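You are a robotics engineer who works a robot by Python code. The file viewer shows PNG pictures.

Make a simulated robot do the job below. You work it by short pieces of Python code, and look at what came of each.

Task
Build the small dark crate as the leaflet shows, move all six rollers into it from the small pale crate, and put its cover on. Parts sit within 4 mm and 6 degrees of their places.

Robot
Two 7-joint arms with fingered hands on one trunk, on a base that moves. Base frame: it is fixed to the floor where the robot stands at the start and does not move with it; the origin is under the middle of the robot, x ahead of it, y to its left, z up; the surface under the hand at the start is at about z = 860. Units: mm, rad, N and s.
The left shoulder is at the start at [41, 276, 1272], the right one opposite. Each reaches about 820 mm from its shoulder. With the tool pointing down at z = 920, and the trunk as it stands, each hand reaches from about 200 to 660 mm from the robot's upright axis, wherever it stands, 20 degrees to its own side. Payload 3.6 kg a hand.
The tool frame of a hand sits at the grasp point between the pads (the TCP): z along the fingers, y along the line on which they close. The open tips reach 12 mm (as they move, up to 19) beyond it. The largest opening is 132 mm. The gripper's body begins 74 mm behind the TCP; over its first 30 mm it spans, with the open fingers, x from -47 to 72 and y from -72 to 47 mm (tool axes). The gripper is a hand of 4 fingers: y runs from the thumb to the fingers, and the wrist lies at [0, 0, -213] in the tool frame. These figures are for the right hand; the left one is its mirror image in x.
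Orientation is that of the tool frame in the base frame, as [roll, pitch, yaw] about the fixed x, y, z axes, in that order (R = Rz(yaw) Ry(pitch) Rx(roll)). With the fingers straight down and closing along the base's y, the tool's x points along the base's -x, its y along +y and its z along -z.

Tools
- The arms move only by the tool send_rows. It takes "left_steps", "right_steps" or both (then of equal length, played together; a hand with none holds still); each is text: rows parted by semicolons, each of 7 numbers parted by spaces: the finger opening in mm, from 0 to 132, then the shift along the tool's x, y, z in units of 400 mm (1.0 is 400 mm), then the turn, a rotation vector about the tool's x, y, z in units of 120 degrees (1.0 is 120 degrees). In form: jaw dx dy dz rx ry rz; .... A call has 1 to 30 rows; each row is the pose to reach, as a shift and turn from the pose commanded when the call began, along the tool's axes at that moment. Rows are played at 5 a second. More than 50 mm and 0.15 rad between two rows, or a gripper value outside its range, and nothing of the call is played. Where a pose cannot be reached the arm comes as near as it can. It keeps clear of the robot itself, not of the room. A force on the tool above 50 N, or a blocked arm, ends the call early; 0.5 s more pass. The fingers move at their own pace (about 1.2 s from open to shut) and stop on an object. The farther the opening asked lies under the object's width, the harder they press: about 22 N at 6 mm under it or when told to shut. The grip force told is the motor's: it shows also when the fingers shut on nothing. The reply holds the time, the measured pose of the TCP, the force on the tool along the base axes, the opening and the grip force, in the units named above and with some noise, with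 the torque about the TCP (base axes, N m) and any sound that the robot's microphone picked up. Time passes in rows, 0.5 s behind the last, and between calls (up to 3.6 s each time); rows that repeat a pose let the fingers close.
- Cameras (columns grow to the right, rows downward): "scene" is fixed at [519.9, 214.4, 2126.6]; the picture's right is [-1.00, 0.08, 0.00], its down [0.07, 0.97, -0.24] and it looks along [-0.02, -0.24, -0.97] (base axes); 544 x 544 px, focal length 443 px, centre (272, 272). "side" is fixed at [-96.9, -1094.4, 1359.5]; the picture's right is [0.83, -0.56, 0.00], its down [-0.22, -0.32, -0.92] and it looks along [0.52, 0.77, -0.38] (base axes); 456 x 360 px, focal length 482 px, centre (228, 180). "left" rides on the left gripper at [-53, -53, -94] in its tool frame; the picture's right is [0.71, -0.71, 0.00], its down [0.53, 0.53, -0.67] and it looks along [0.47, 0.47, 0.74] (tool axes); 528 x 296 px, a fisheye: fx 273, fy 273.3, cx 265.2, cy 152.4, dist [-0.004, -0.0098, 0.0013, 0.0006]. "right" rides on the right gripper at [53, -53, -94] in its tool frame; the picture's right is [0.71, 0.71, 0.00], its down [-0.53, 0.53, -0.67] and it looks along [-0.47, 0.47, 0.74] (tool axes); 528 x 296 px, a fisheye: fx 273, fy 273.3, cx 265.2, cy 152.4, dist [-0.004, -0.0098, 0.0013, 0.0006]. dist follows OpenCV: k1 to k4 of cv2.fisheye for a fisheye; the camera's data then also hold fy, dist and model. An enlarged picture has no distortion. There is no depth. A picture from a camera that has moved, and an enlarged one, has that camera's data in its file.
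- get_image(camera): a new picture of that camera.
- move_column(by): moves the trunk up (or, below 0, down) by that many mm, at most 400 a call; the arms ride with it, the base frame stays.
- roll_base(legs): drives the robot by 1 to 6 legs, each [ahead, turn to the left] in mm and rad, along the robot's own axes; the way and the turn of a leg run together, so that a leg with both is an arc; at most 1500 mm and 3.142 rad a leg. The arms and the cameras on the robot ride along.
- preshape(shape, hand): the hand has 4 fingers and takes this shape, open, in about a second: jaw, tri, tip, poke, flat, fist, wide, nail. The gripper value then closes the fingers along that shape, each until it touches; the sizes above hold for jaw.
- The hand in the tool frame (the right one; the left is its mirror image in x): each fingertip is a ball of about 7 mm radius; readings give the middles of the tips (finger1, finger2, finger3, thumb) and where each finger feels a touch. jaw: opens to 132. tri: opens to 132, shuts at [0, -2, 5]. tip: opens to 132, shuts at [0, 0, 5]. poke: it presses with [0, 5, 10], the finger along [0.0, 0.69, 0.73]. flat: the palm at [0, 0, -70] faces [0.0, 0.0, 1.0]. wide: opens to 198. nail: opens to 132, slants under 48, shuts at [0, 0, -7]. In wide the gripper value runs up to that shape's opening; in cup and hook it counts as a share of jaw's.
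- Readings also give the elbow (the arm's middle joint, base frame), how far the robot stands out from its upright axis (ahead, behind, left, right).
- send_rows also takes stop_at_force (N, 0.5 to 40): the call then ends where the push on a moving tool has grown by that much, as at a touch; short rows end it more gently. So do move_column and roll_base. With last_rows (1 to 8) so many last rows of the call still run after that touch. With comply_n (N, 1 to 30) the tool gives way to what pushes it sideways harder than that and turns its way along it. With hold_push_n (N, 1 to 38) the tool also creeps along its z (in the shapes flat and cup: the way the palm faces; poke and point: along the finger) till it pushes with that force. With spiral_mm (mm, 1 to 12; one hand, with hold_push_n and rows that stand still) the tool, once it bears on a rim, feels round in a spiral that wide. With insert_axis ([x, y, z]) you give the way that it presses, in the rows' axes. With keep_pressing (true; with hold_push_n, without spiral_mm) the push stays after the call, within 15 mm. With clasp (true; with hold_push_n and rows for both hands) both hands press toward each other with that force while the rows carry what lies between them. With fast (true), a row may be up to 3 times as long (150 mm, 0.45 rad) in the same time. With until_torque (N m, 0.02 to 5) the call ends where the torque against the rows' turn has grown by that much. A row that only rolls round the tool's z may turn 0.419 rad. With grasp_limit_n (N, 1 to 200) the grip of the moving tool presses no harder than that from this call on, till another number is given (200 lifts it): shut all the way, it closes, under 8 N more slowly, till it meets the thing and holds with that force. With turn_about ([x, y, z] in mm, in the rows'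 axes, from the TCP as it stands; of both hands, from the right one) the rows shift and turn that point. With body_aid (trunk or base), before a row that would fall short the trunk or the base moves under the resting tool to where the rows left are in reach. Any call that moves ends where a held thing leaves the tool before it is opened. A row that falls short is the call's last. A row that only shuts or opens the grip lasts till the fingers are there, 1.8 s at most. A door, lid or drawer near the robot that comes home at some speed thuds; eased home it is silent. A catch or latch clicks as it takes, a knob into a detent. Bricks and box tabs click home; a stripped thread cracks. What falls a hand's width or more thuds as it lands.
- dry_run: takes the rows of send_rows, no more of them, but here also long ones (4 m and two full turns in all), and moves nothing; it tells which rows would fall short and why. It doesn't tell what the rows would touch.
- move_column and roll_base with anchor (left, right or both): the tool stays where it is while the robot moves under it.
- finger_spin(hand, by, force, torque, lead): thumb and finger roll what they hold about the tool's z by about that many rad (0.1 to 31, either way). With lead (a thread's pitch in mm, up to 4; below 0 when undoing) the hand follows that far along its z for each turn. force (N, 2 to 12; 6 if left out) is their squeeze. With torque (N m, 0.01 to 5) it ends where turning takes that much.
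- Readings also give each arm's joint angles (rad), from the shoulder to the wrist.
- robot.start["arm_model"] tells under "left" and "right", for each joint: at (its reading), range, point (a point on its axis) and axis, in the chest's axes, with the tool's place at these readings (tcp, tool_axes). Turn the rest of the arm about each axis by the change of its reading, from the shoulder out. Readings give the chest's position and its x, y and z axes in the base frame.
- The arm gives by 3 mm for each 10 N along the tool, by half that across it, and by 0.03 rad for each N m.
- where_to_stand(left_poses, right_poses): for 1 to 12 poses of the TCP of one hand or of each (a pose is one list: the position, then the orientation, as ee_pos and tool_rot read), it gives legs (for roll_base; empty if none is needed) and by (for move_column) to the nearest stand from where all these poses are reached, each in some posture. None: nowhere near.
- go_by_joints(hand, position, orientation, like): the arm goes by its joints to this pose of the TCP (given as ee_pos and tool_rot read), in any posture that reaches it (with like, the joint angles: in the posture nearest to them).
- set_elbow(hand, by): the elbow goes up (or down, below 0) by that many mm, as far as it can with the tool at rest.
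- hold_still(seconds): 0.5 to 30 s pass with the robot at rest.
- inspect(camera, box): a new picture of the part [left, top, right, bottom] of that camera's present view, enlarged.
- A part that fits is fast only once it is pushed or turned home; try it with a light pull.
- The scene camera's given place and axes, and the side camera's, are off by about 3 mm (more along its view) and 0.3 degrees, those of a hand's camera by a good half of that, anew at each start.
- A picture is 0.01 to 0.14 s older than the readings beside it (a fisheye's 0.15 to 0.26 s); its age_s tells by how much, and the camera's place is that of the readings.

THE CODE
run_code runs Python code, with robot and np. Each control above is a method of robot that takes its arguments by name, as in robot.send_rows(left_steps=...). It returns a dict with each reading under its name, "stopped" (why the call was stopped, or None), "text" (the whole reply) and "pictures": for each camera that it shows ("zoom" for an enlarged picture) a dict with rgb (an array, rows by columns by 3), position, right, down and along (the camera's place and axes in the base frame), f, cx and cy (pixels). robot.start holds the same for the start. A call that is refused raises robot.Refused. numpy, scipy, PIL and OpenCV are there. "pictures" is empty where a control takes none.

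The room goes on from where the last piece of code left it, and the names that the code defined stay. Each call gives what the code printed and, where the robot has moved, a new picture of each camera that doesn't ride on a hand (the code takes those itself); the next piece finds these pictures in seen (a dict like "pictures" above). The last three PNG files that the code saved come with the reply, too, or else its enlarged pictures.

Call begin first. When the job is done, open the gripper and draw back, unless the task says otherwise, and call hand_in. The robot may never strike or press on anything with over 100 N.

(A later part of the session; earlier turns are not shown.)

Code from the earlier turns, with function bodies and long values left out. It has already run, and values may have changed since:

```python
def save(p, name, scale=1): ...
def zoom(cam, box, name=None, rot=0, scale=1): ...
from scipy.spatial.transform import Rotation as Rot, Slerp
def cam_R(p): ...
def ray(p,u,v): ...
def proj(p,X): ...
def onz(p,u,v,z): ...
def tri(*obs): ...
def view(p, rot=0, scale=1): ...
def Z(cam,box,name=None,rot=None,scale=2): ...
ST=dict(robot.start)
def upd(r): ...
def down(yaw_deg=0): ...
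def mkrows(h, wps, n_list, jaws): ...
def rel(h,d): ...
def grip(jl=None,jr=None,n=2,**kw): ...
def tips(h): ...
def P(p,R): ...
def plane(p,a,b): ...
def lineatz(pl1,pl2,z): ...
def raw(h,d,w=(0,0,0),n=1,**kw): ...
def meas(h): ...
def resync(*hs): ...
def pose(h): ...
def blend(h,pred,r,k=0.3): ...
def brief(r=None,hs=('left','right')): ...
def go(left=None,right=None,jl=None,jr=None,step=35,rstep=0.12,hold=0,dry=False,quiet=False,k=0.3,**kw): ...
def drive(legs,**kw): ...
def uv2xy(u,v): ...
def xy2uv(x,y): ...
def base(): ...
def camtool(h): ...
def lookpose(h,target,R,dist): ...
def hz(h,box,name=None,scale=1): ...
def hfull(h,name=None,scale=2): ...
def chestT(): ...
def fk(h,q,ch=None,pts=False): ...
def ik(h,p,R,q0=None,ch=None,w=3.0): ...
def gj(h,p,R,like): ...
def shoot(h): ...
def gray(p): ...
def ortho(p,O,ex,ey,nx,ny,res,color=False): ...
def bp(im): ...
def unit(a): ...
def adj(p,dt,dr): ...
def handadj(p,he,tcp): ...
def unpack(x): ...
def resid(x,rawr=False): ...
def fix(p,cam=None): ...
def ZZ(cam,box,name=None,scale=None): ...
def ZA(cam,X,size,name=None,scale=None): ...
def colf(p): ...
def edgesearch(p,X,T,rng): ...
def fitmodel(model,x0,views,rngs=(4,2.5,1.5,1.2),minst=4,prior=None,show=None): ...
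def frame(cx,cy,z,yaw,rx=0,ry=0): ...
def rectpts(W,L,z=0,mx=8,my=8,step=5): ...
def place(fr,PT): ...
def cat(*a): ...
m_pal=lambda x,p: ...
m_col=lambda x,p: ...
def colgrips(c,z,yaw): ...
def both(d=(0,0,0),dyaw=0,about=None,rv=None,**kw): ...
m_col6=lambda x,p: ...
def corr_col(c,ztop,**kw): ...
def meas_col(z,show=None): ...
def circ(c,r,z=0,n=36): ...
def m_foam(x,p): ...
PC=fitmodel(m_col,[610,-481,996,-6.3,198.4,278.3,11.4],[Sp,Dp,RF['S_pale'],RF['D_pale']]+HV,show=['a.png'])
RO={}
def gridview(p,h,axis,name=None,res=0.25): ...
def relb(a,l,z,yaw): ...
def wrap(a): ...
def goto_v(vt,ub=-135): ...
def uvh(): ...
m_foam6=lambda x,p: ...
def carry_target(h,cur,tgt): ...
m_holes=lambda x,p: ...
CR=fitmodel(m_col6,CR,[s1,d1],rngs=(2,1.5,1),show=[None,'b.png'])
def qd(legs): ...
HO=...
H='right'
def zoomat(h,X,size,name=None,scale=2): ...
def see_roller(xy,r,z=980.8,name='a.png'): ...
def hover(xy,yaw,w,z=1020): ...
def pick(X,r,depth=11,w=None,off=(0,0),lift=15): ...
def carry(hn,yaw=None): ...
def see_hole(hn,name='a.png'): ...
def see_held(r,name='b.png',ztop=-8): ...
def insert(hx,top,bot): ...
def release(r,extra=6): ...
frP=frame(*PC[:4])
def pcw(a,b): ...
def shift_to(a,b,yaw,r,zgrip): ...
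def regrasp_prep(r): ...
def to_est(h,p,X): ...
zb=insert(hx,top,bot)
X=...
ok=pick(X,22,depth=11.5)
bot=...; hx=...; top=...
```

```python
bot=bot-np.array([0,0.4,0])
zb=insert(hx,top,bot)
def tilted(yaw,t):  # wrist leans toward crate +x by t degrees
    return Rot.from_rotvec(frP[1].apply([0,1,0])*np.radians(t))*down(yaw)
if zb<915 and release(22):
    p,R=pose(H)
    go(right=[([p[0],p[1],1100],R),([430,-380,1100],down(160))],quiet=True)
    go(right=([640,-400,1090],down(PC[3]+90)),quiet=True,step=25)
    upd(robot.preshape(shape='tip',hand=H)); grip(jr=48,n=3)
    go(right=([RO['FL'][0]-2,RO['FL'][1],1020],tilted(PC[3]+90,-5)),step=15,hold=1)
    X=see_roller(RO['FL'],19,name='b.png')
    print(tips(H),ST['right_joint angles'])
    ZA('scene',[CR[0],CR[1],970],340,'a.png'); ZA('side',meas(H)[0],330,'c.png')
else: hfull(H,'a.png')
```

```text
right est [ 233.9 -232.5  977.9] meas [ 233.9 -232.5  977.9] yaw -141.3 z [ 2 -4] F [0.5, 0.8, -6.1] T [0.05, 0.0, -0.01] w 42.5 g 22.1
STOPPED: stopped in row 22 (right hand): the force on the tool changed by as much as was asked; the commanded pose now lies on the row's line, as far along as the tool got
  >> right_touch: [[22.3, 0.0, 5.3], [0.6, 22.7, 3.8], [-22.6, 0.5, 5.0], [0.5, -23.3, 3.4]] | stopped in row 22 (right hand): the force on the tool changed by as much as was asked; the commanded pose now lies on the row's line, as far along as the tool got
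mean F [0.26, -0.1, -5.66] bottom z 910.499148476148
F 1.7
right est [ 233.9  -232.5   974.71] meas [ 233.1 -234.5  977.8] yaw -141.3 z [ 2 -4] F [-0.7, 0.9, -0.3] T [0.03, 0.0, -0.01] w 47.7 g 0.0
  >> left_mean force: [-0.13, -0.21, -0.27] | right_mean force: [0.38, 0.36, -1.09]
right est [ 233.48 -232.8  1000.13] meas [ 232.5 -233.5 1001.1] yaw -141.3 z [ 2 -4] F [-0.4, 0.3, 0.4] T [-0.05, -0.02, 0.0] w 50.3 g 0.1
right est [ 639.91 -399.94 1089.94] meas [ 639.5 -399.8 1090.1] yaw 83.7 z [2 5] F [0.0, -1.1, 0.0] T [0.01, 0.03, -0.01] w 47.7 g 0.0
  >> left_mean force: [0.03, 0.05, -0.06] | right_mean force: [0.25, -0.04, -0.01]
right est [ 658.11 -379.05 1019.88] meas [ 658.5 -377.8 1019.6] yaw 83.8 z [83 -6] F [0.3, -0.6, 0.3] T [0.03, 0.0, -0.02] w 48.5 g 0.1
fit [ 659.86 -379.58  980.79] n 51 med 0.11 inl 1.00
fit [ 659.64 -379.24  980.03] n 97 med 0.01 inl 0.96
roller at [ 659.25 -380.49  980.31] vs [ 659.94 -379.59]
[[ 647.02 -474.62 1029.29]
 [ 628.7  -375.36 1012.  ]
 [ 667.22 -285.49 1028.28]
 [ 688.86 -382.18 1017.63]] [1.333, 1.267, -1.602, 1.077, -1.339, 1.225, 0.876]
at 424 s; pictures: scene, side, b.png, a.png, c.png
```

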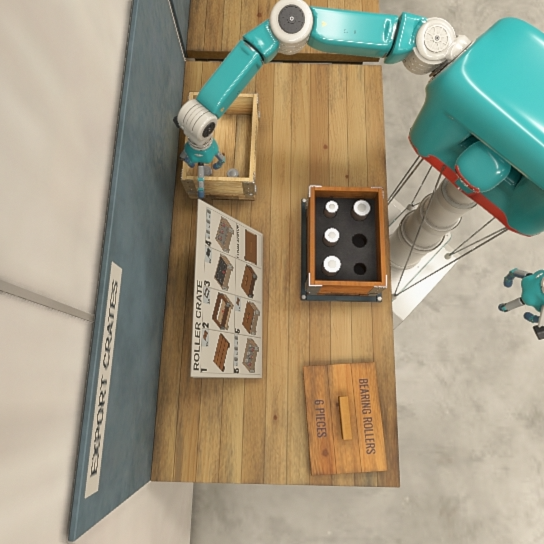

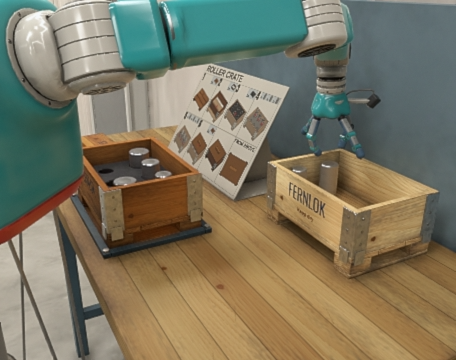

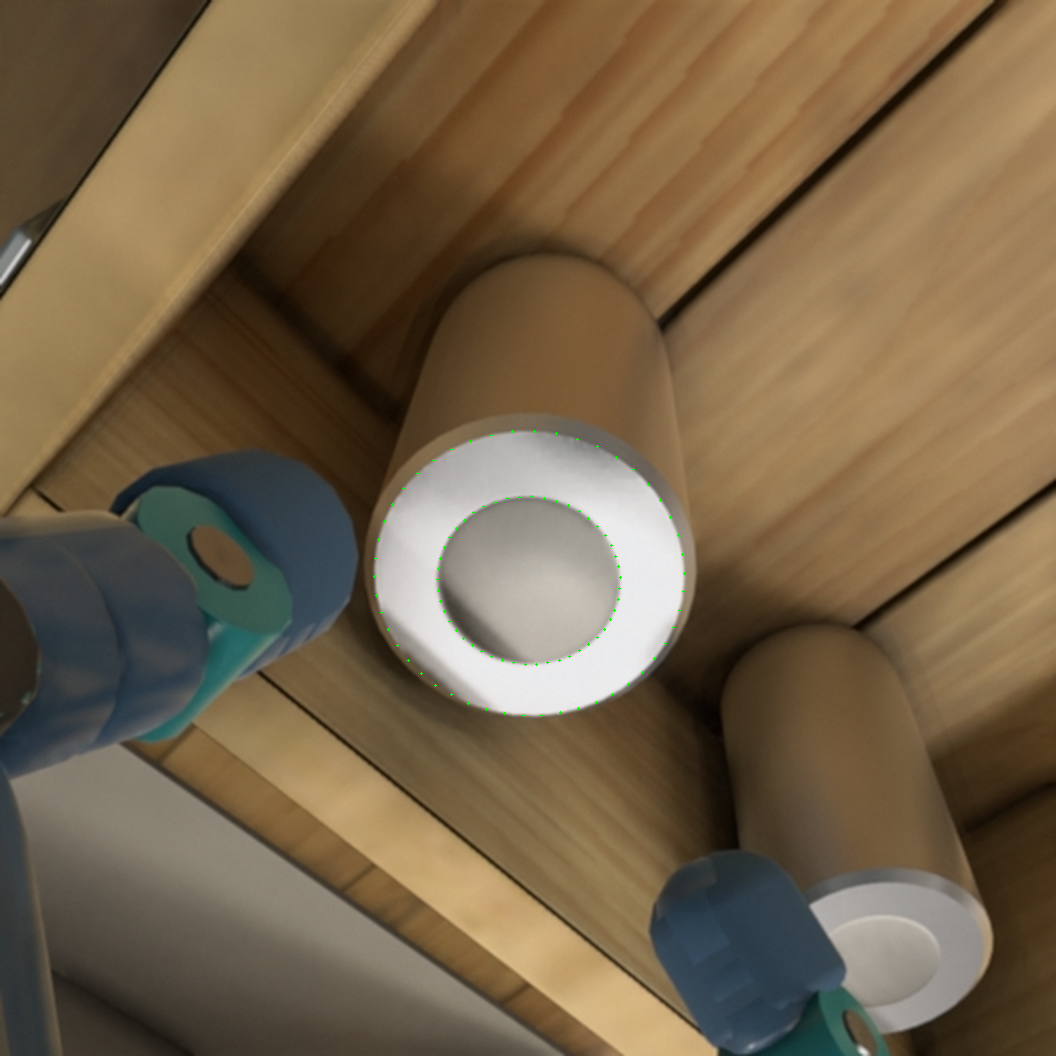

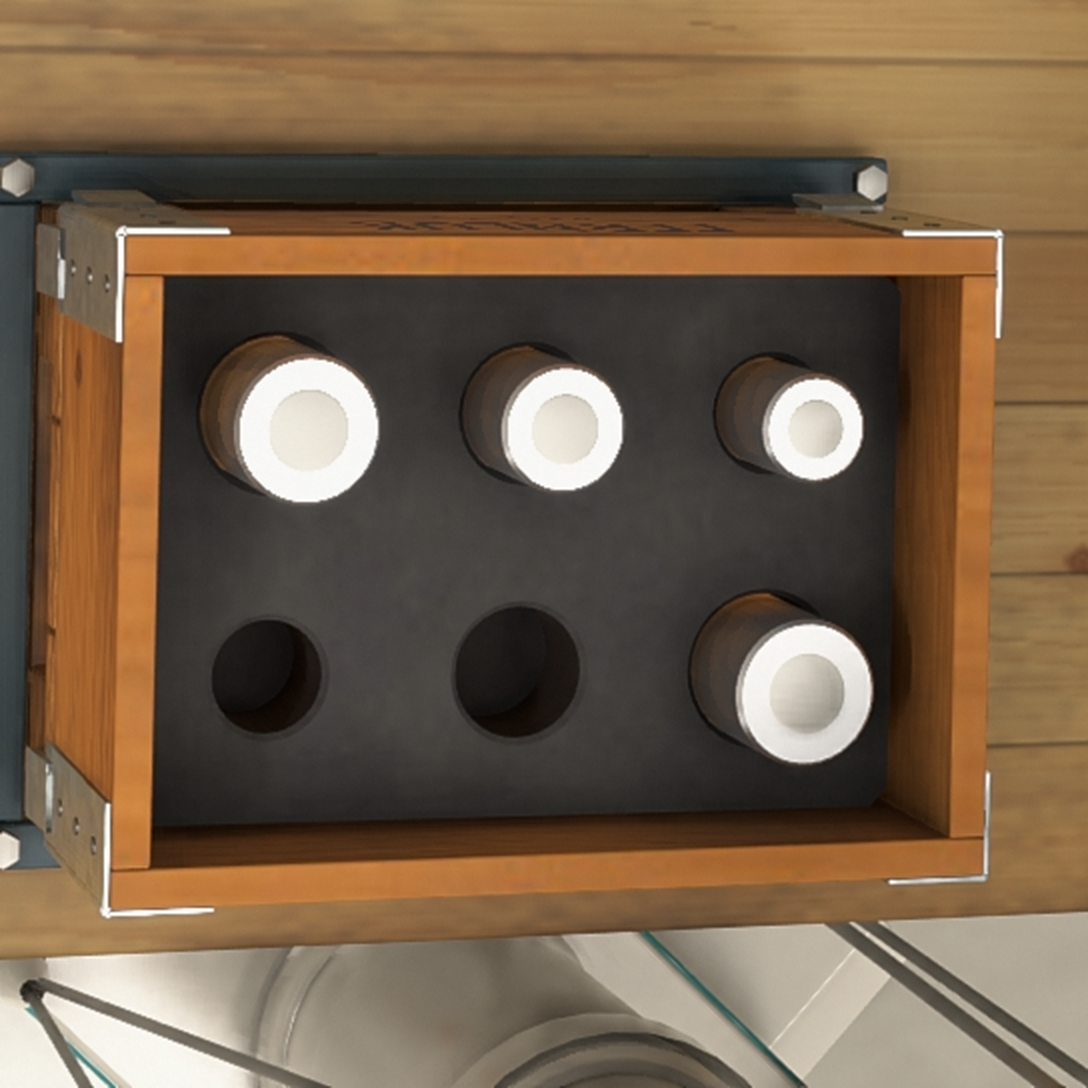

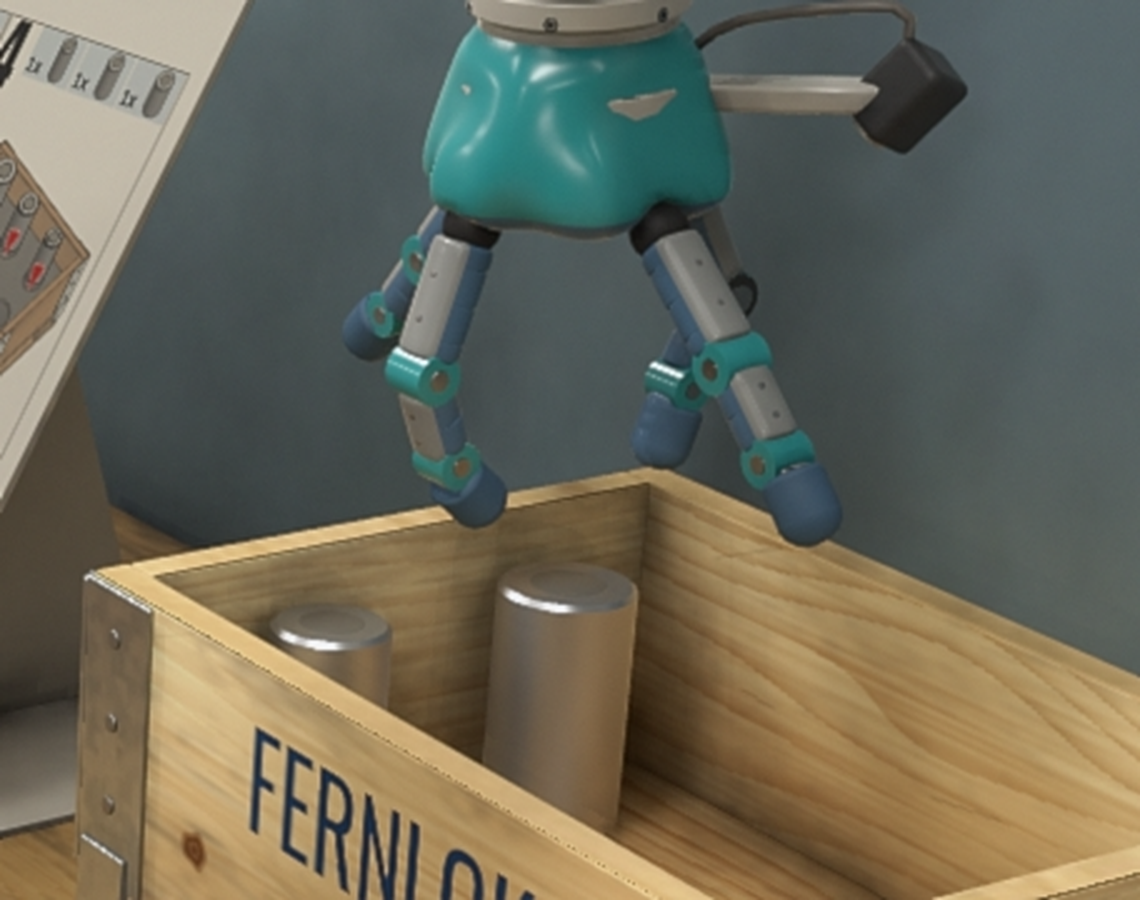

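```python
ok=pick(X,19,depth=10,w=47,off=(-1.8,0.2),lift=7)
hfull(H,'a.png'); ZA('side',meas(H)[0],260,'b.png')
```

```text
right est [ 657.45 -380.29  974.31] meas [ 658.  -379.9  973.2] yaw 83.8 z [81 -6] F [0.3, 0.4, -0.1] T [-0.03, 0.0, 0.01] w 48.2 g 0.0
right est [ 657.45 -380.29  974.31] meas [ 657.9 -380.   974.1] yaw 83.8 z [81 -8] F [1.3, -0.1, -2.1] T [-0.02, -0.03, 0.01] w 39.1 g 22.3
  >> left_mean force: [0.02, -0.13, -0.04] | right_mean force: [1.23, -0.47, 0.02] | right_touch: [-, [0.3, 19.4, 3.6], -, [-0.3, -20.5, 4.5]]
[[76.7, 0.6, 4.5], [0.0, 23.0, 4.3], [-77.2, 0.6, 3.4], [-1.3, -24.4, 4.3]]
right est [ 657.45 -380.29  981.31] meas [ 657.3 -379.5  977.9] yaw 83.8 z [81 -8] F [0.3, 0.7, -6.9] T [0.01, 0.02, -0.01] w 37.8 g 21.6
  >> left_mean force: [0.16, 0.04, 0.24] | right_mean force: [0.18, 0.3, -7.09] | right_touch: [-, [0.0, 19.8, 5.1], -, [0.0, -20.2, 4.1]]
at 430 s; pictures: scene, side, a.png, b.png
```

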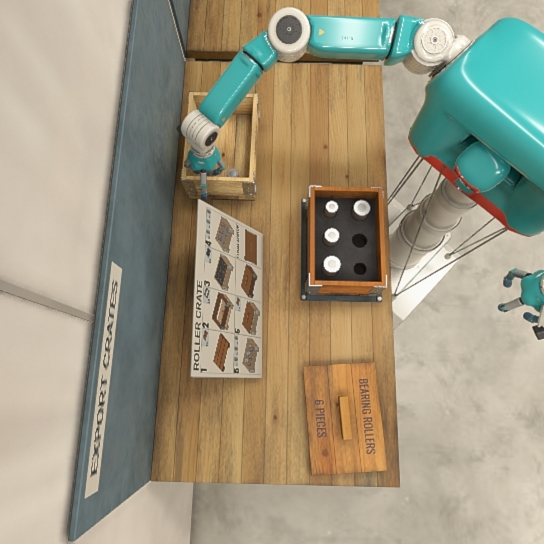

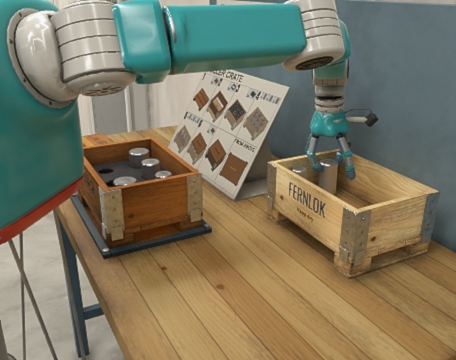

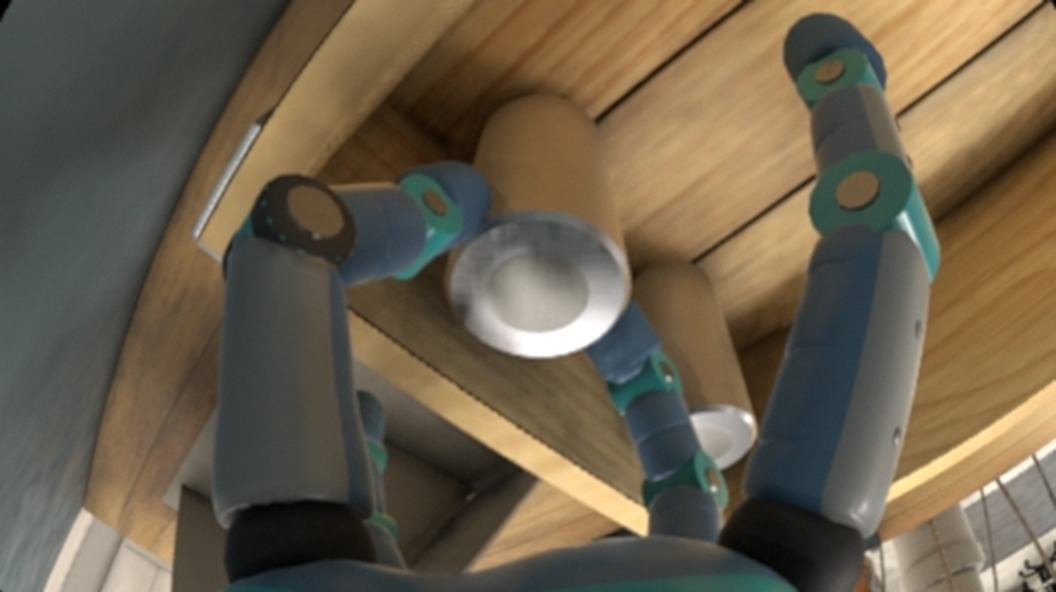

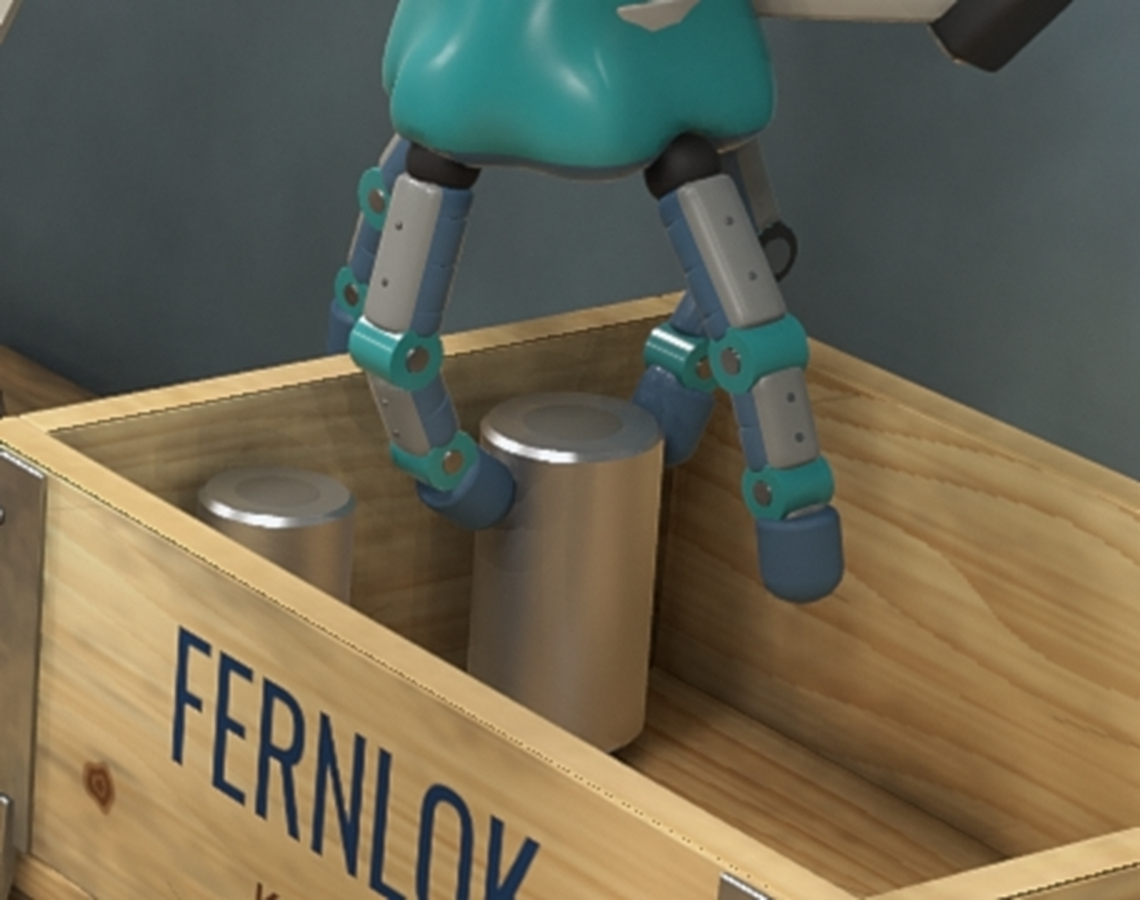

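```python
def shift2(a,b,zgrip,Wt):
    p,R=pose(H); c=pcw(a,b)
    rr=go(right=([p[0],p[1],1022],R),step=6,k=0,quiet=True)
    rr=go(right=([c[0],c[1],1022],R),step=10,hold=3)
    if ST['right_mean force'][2]>-0.7*Wt: return False
    rr=go(right=([c[0],c[1],zgrip+7],R),step=6,k=0,quiet=True,stop_at_force=4)
    if rr['stopped']: return False
    rr=go(right=([c[0],c[1],zgrip-5],R),step=1.5,k=0,stop_at_force=3.5)
    hfull(H,'c.png')
    return bool(rr['stopped'])
def regrasp_prep(r,yaw):
    if not release(r,extra=11): return None
    go(right=(pose(H)[0]+[0,0,15],down(yaw)),quiet=True)
    upd(robot.preshape(shape='jaw',hand=H)); grip(jr=2*r+14,n=3)
    p,R=pose(H); go(right=([p[0],p[1],1020],R),step=12,hold=1)
    return see_roller(p[:2],r)
if shift2(0,-5,974.3,7.3):
    X=regrasp_prep(19,PC[3]+135); hfull(H,'b.png')
```

```text
right est [ 608.67 -483.32 1021.88] meas [ 608.6 -482.7 1021.6] yaw 83.8 z [81 -6] F [0.9, 0.6, -7.2] T [0.0, 0.04, -0.02] w 37.8 g 22.0
  >> left_mean force: [0.14, -0.26, -0.03] | right_mean force: [-0.17, -0.34, -7.2] | right_touch: [-, [-0.5, 19.2, 4.5], -, [-0.1, -20.6, 4.1]]
right est [ 608.9 -482.3  973.5] meas [ 608.9 -482.3  973.5] yaw 83.7 z [ 89 -10] F [0.6, 0.9, -4.7] T [0.0, 0.01, -0.02] w 37.8 g 21.6
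STOPPED: stopped in row 7 (right hand): the force on the tool changed by as much as was asked; the commanded pose now lies on the row's line, as far along as the tool got
  >> right_touch: [-, [0.1, 18.6, 4.8], -, [0.1, -20.1, 3.9]] | stopped in row 7 (right hand): the force on the tool changed by as much as was asked; the commanded pose now lies on the row's line, as far along as the tool got
F -1.6
right est [ 608.9  -482.3   970.57] meas [ 609.8 -483.   973.4] yaw 83.7 z [ 89 -10] F [-0.6, 0.3, 0.4] T [-0.01, -0.02, 0.0] w 49.6 g 0.1
  >> left_mean force: [-0.03, 0.09, 0.08] | right_mean force: [0.35, 0.34, -0.49]
right est [ 608.78 -482.63  995.4 ] meas [ 608.5 -483.4  995. ] yaw 83.8 z [90 -7] F [-0.2, 0.2, 0.5] T [0.03, 0.01, -0.02] w 49.6 g 0.1
right est [ 608.77 -482.75 1054.78] meas [ 608.7 -482.7 1053.7] yaw 128.4 z [0 3] F [-0.3, 0.1, -0.2] T [0.01, 0.0, -0.03] w 51.7 g 0.0
  >> left_mean force: [-0.03, -0.08, -0.09] | right_mean force: [0.0, -0.08, -0.04]
right est [ 608.75 -483.25 1019.94] meas [ 608.7 -484.4 1019.8] yaw 128.4 z [0 3] F [-0.2, 0.4, -0.3] T [0.01, 0.02, 0.0] w 52.2 g 0.0
fit [ 611.85 -482.86  980.8 ] n 47 med 0.07 inl 0.98
fit [ 611.72 -482.87  980.72] n 93 med 0.05 inl 0.98
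roller at [ 611.77 -481.71  980.86] vs [ 608.77 -482.75]
at 454 s; pictures: scene, side, c.png, a.png, b.png
```

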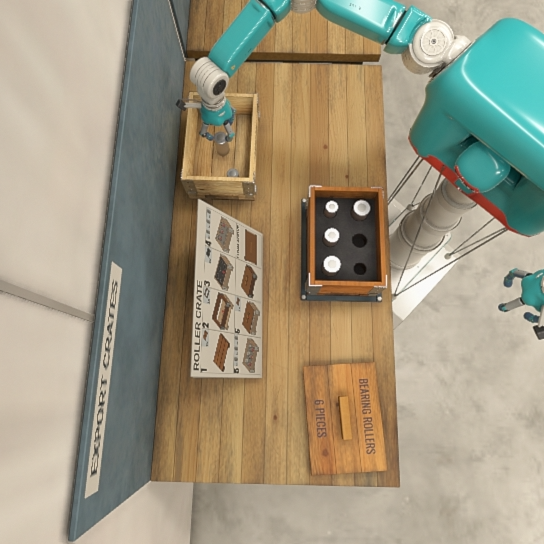

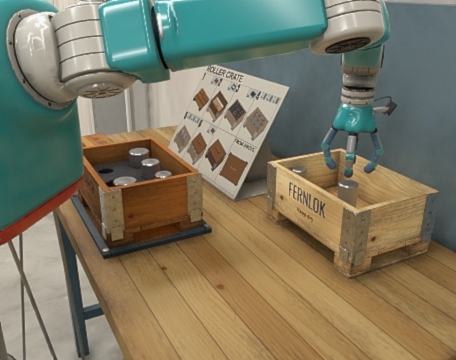

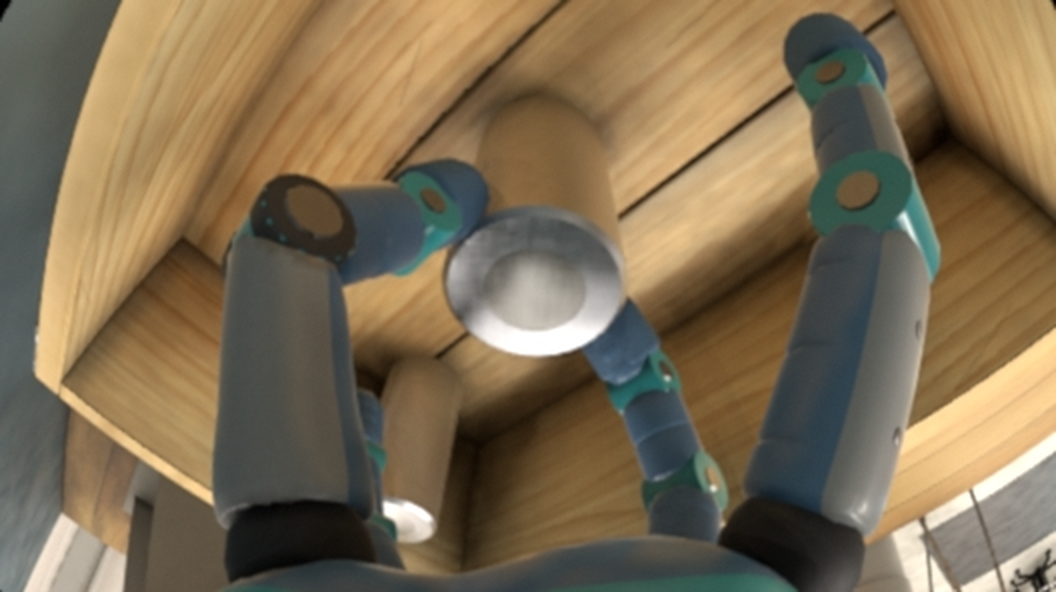

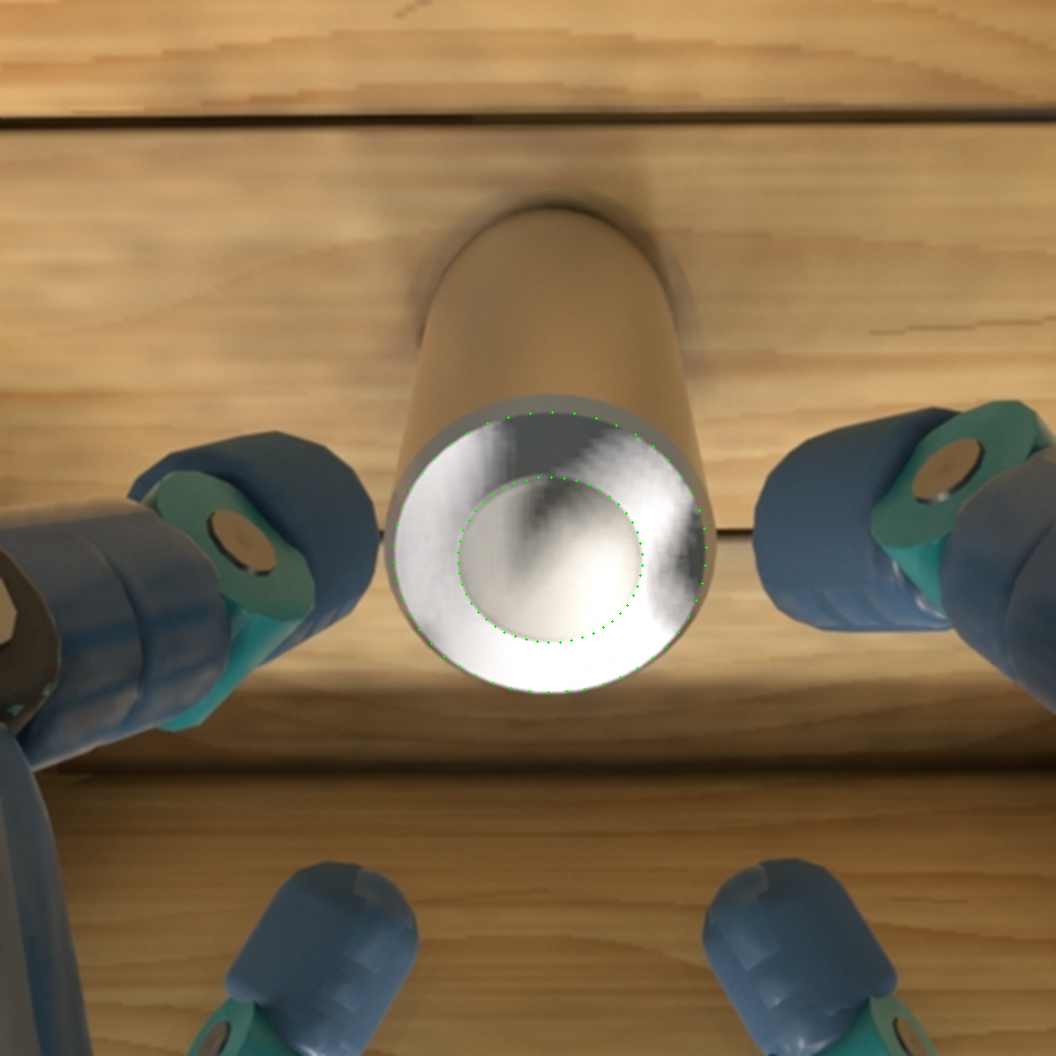

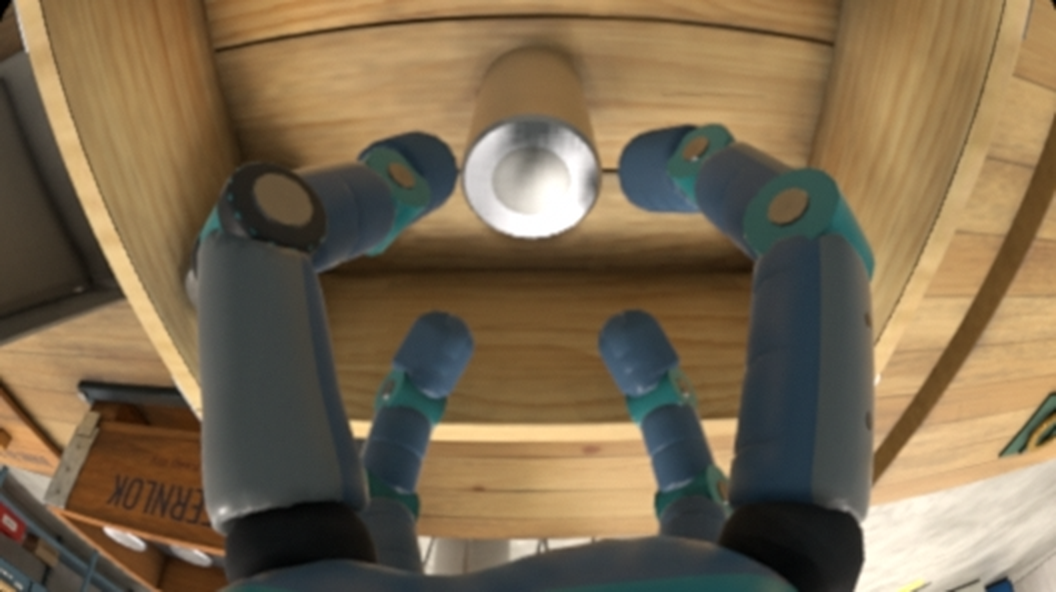

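```python
for n in HO: HO[n]=HO[n]+np.array([-0.6,-0.8,0])
ok=pick(X,19,depth=12)
if ok and ST['right_mean force'][2]<-5:
    carry('nm'); hx=see_hole('nm'); top,bot=see_held(19,ztop=-8)
else: hfull(H,'a.png')
```

```text
right est [ 611.77 -481.71  972.86] meas [ 611.9 -481.6  973. ] yaw 128.2 z [0 1] F [0.2, -0.1, -0.5] T [0.01, 0.02, -0.02] w 52.2 g 0.1
right est [ 611.77 -481.71  972.86] meas [ 613.2 -481.   971.4] yaw 128.4 z [-2  1] F [-2.5, -1.8, 0.4] T [-0.05, 0.06, 0.03] w 38.6 g 22.2
  >> left_mean force: [0.06, 0.04, 0.41] | right_mean force: [-0.86, -0.51, -0.01] | right_touch: [[20.5, -0.3, 3.6], [0.0, 21.5, 4.9], [-20.0, -0.4, 4.2], [-0.6, -18.6, 3.2]]
[[22.3, -0.5, 4.7], [0.0, 24.2, 5.1], [-23.3, 0.1, 3.7], [-0.1, -22.3, 2.9]]
right est [ 611.77 -481.71  987.86] meas [ 612.2 -481.9  987.7] yaw 128.4 z [0 3] F [-0.3, -0.4, -7.5] T [-0.02, -0.01, 0.0] w 38.6 g 21.7
  >> left_mean force: [-0.03, 0.01, 0.0] | right_mean force: [0.06, 0.09, -7.33] | right_touch: [[19.5, 0.6, 3.8], [-0.1, 20.5, 4.3], [-20.0, -0.6, 4.2], [-0.5, -19.4, 4.3]]
right est [ 243.47 -151.03 1075.33] meas [ 244.4 -150.4 1076.1] yaw -140.8 z [0 1] F [0.2, -0.2, -6.8] T [0.01, 0.01, -0.06] w 38.6 g 21.8
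  >> left_mean force: [0.16, 0.05, -0.34] | right_mean force: [0.06, 0.23, -6.81] | right_touch: [[20.2, -0.4, 3.9], [-0.4, 20.0, 4.7], [-20.7, -0.3, 4.3], [0.5, -19.0, 4.6]]
fit [ 242.94 -151.08  950.3     1.95    1.56] n 90 med 0.04 inl 0.98
score 77 hole at [ 242.01 -151.71  949.53] vs [ 243.08 -151.3   950.3 ]
fit [ 244.38 -151.13 1083.9     0.66    0.51] n 131 med 0.05 inl 0.98
held top [-0.02 -0.73  7.8 ] bottom [ -0.69   0.12 -66.49]
at 469 s; pictures: scene, side, a.png, b.png
```

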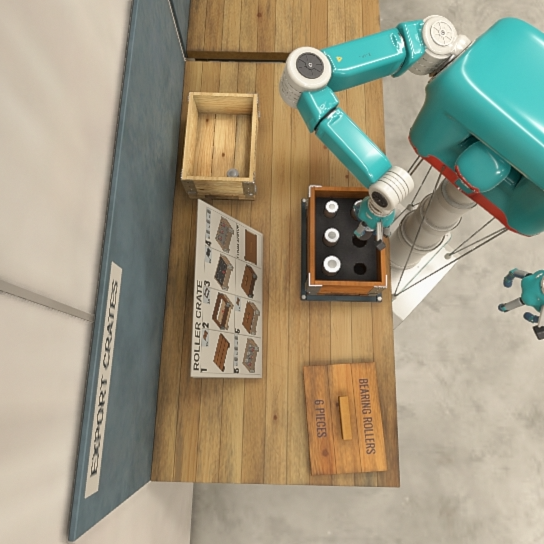

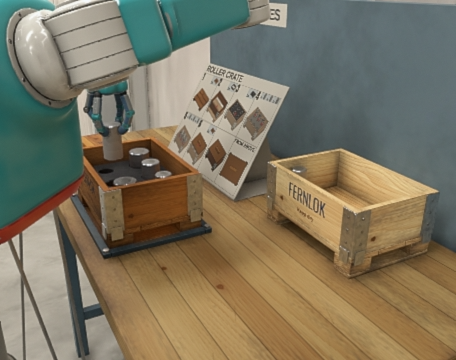

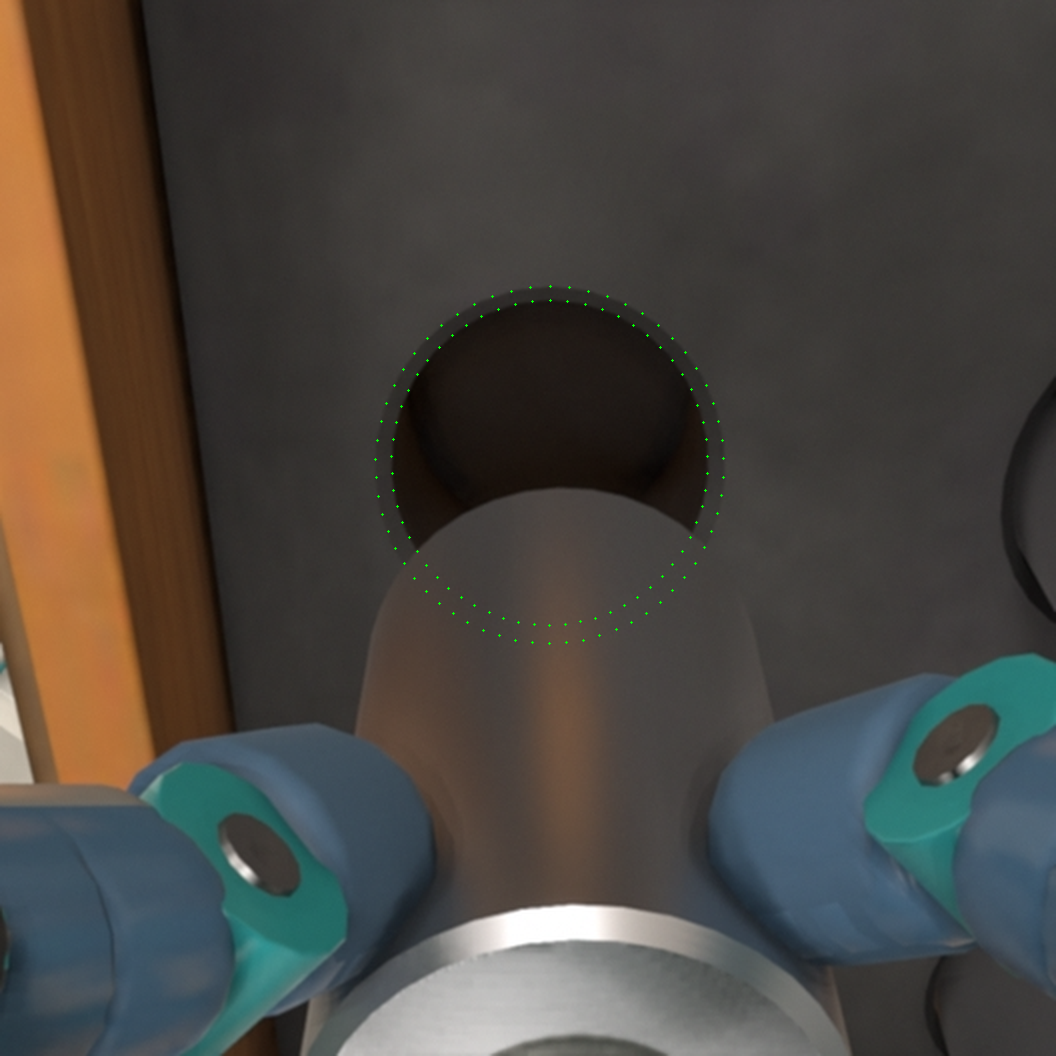

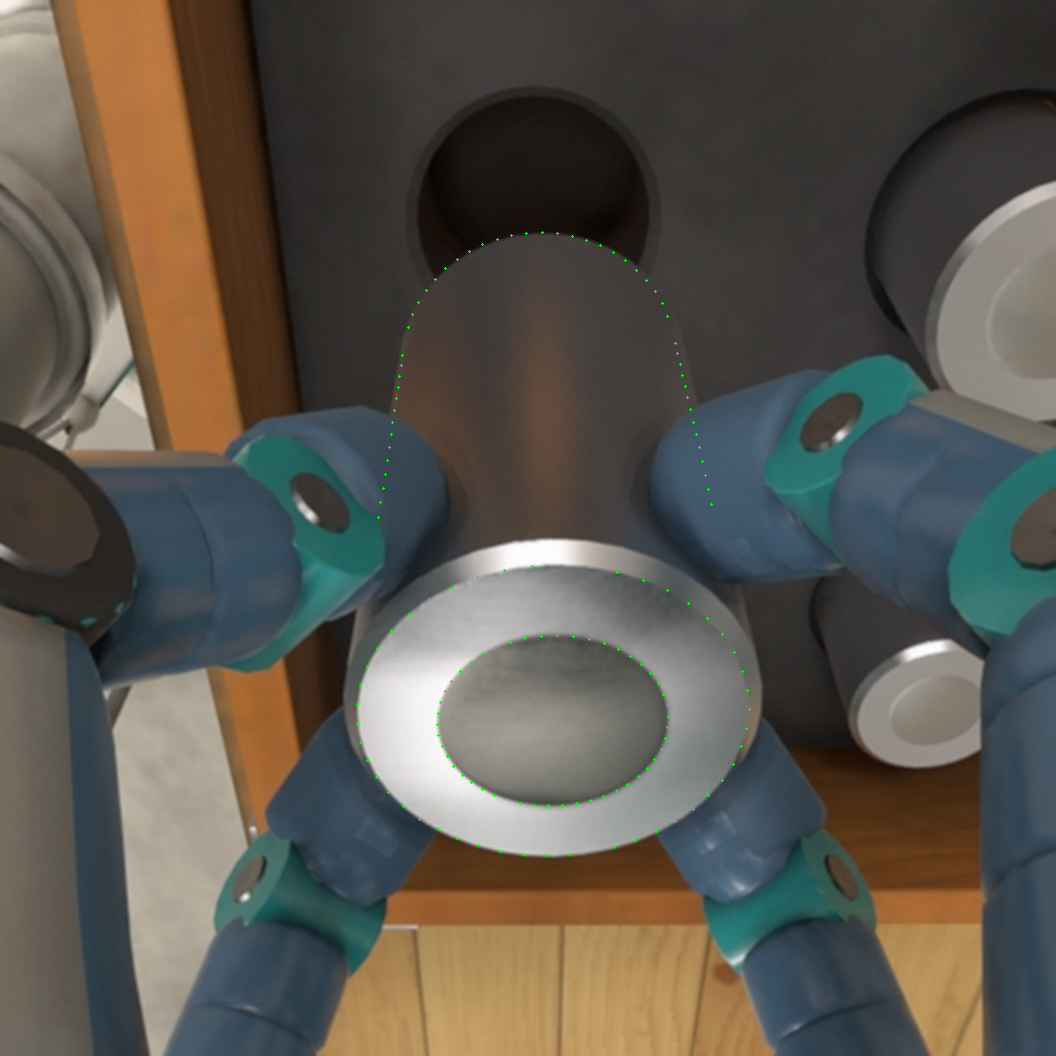

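```python
bot=bot-np.array([0,0.6,0])
zb=insert(hx,top,bot)
if zb<915 and release(19):
    p,R=pose(H)
    go(right=[([p[0],p[1],1100],R),([430,-380,1100],down(240))],quiet=True)
    go(right=([575,-385,1090],down(PC[3]+270)),quiet=True,step=25)
    upd(robot.preshape(shape='tip',hand=H)); grip(jr=42,n=3)
    go(right=([RO['NL'][0]+1,RO['NL'][1],1020],tilted(PC[3]+270,4)),step=15,hold=1)
    X=see_roller(RO['NL'],16,name='b.png')
    print(tips(H),ST['right_joint angles'])
    ZA('scene',[CR[0],CR[1],970],340,'a.png'); ZA('side',meas(H)[0],330,'c.png')
else: hfull(H,'a.png')
```

```text
right est [ 241.7 -151.   976.5] meas [ 241.7 -151.   976.5] yaw -140.9 z [1 0] F [-0.8, -0.8, -5.3] T [-0.01, -0.02, 0.0] w 38.5 g 22.1
STOPPED: stopped in row 22 (right hand): the force on the tool changed by as much as was asked; the commanded pose now lies on the row's line, as far along as the tool got
  >> right_touch: [[20.0, -0.3, 4.4], [0.7, 19.9, 4.0], [-19.6, -0.3, 4.2], [-0.3, -19.1, 3.2]] | stopped in row 22 (right hand): the force on the tool changed by as much as was asked; the commanded pose now lies on the row's line, as far along as the tool got
mean F [-0.39, -0.31, -5.59] bottom z 910.0057030410444
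F -1.14
right est [ 241.7 -151.   974.8] meas [ 241.2 -152.8  976.8] yaw -140.8 z [0 1] F [0.3, -0.7, 1.0] T [0.02, 0.03, 0.01] w 43.0 g 0.1
  >> left_mean force: [0.34, 0.09, 0.12] | right_mean force: [0.37, -0.17, -0.08] | right_touch: [[19.9, -0.3, 5.4], [0.2, 19.8, 4.8], -, [-0.9, -19.1, 3.9]]
right est [ 241.58 -151.   1000.4 ] meas [ 241.3 -151.  1001.8] yaw -140.9 z [0 1] F [-0.6, -0.1, 0.6] T [0.02, 0.0, 0.01] w 44.0 g 0.0
right est [ 575.06 -384.94 1090.12] meas [ 575.6 -384.7 1090.5] yaw -96.4 z [-1 -1] F [0.5, 0.4, -0.6] T [-0.01, 0.0, -0.01] w 41.3 g 0.0
  >> left_mean force: [-0.09, -0.03, 0.19] | right_mean force: [-0.09, 0.0, 0.09]
right est [ 582.99 -365.87 1019.85] meas [ 582.4 -366.4 1019.5] yaw -96.4 z [-66   3] F [-0.1, 0.2, 0.4] T [-0.02, 0.01, 0.0] w 41.5 g 0.1
fit [ 583.02 -364.99  980.79] n 51 med 0.09 inl 0.96
fit [ 583.13 -364.98  980.73] n 90 med 0.11 inl 0.92
roller at [ 583.73 -364.45  981.08] vs [ 582.24 -365.64]
[[ 595.16 -270.31 1029.76]
 [ 610.32 -368.95 1013.05]
 [ 572.94 -459.32 1028.35]
 [ 554.29 -361.83 1016.93]] [1.232, 1.354, -1.414, 1.346, -1.349, 1.354, -2.098]
at 493 s; pictures: scene, side, b.png, a.png, c.png
```

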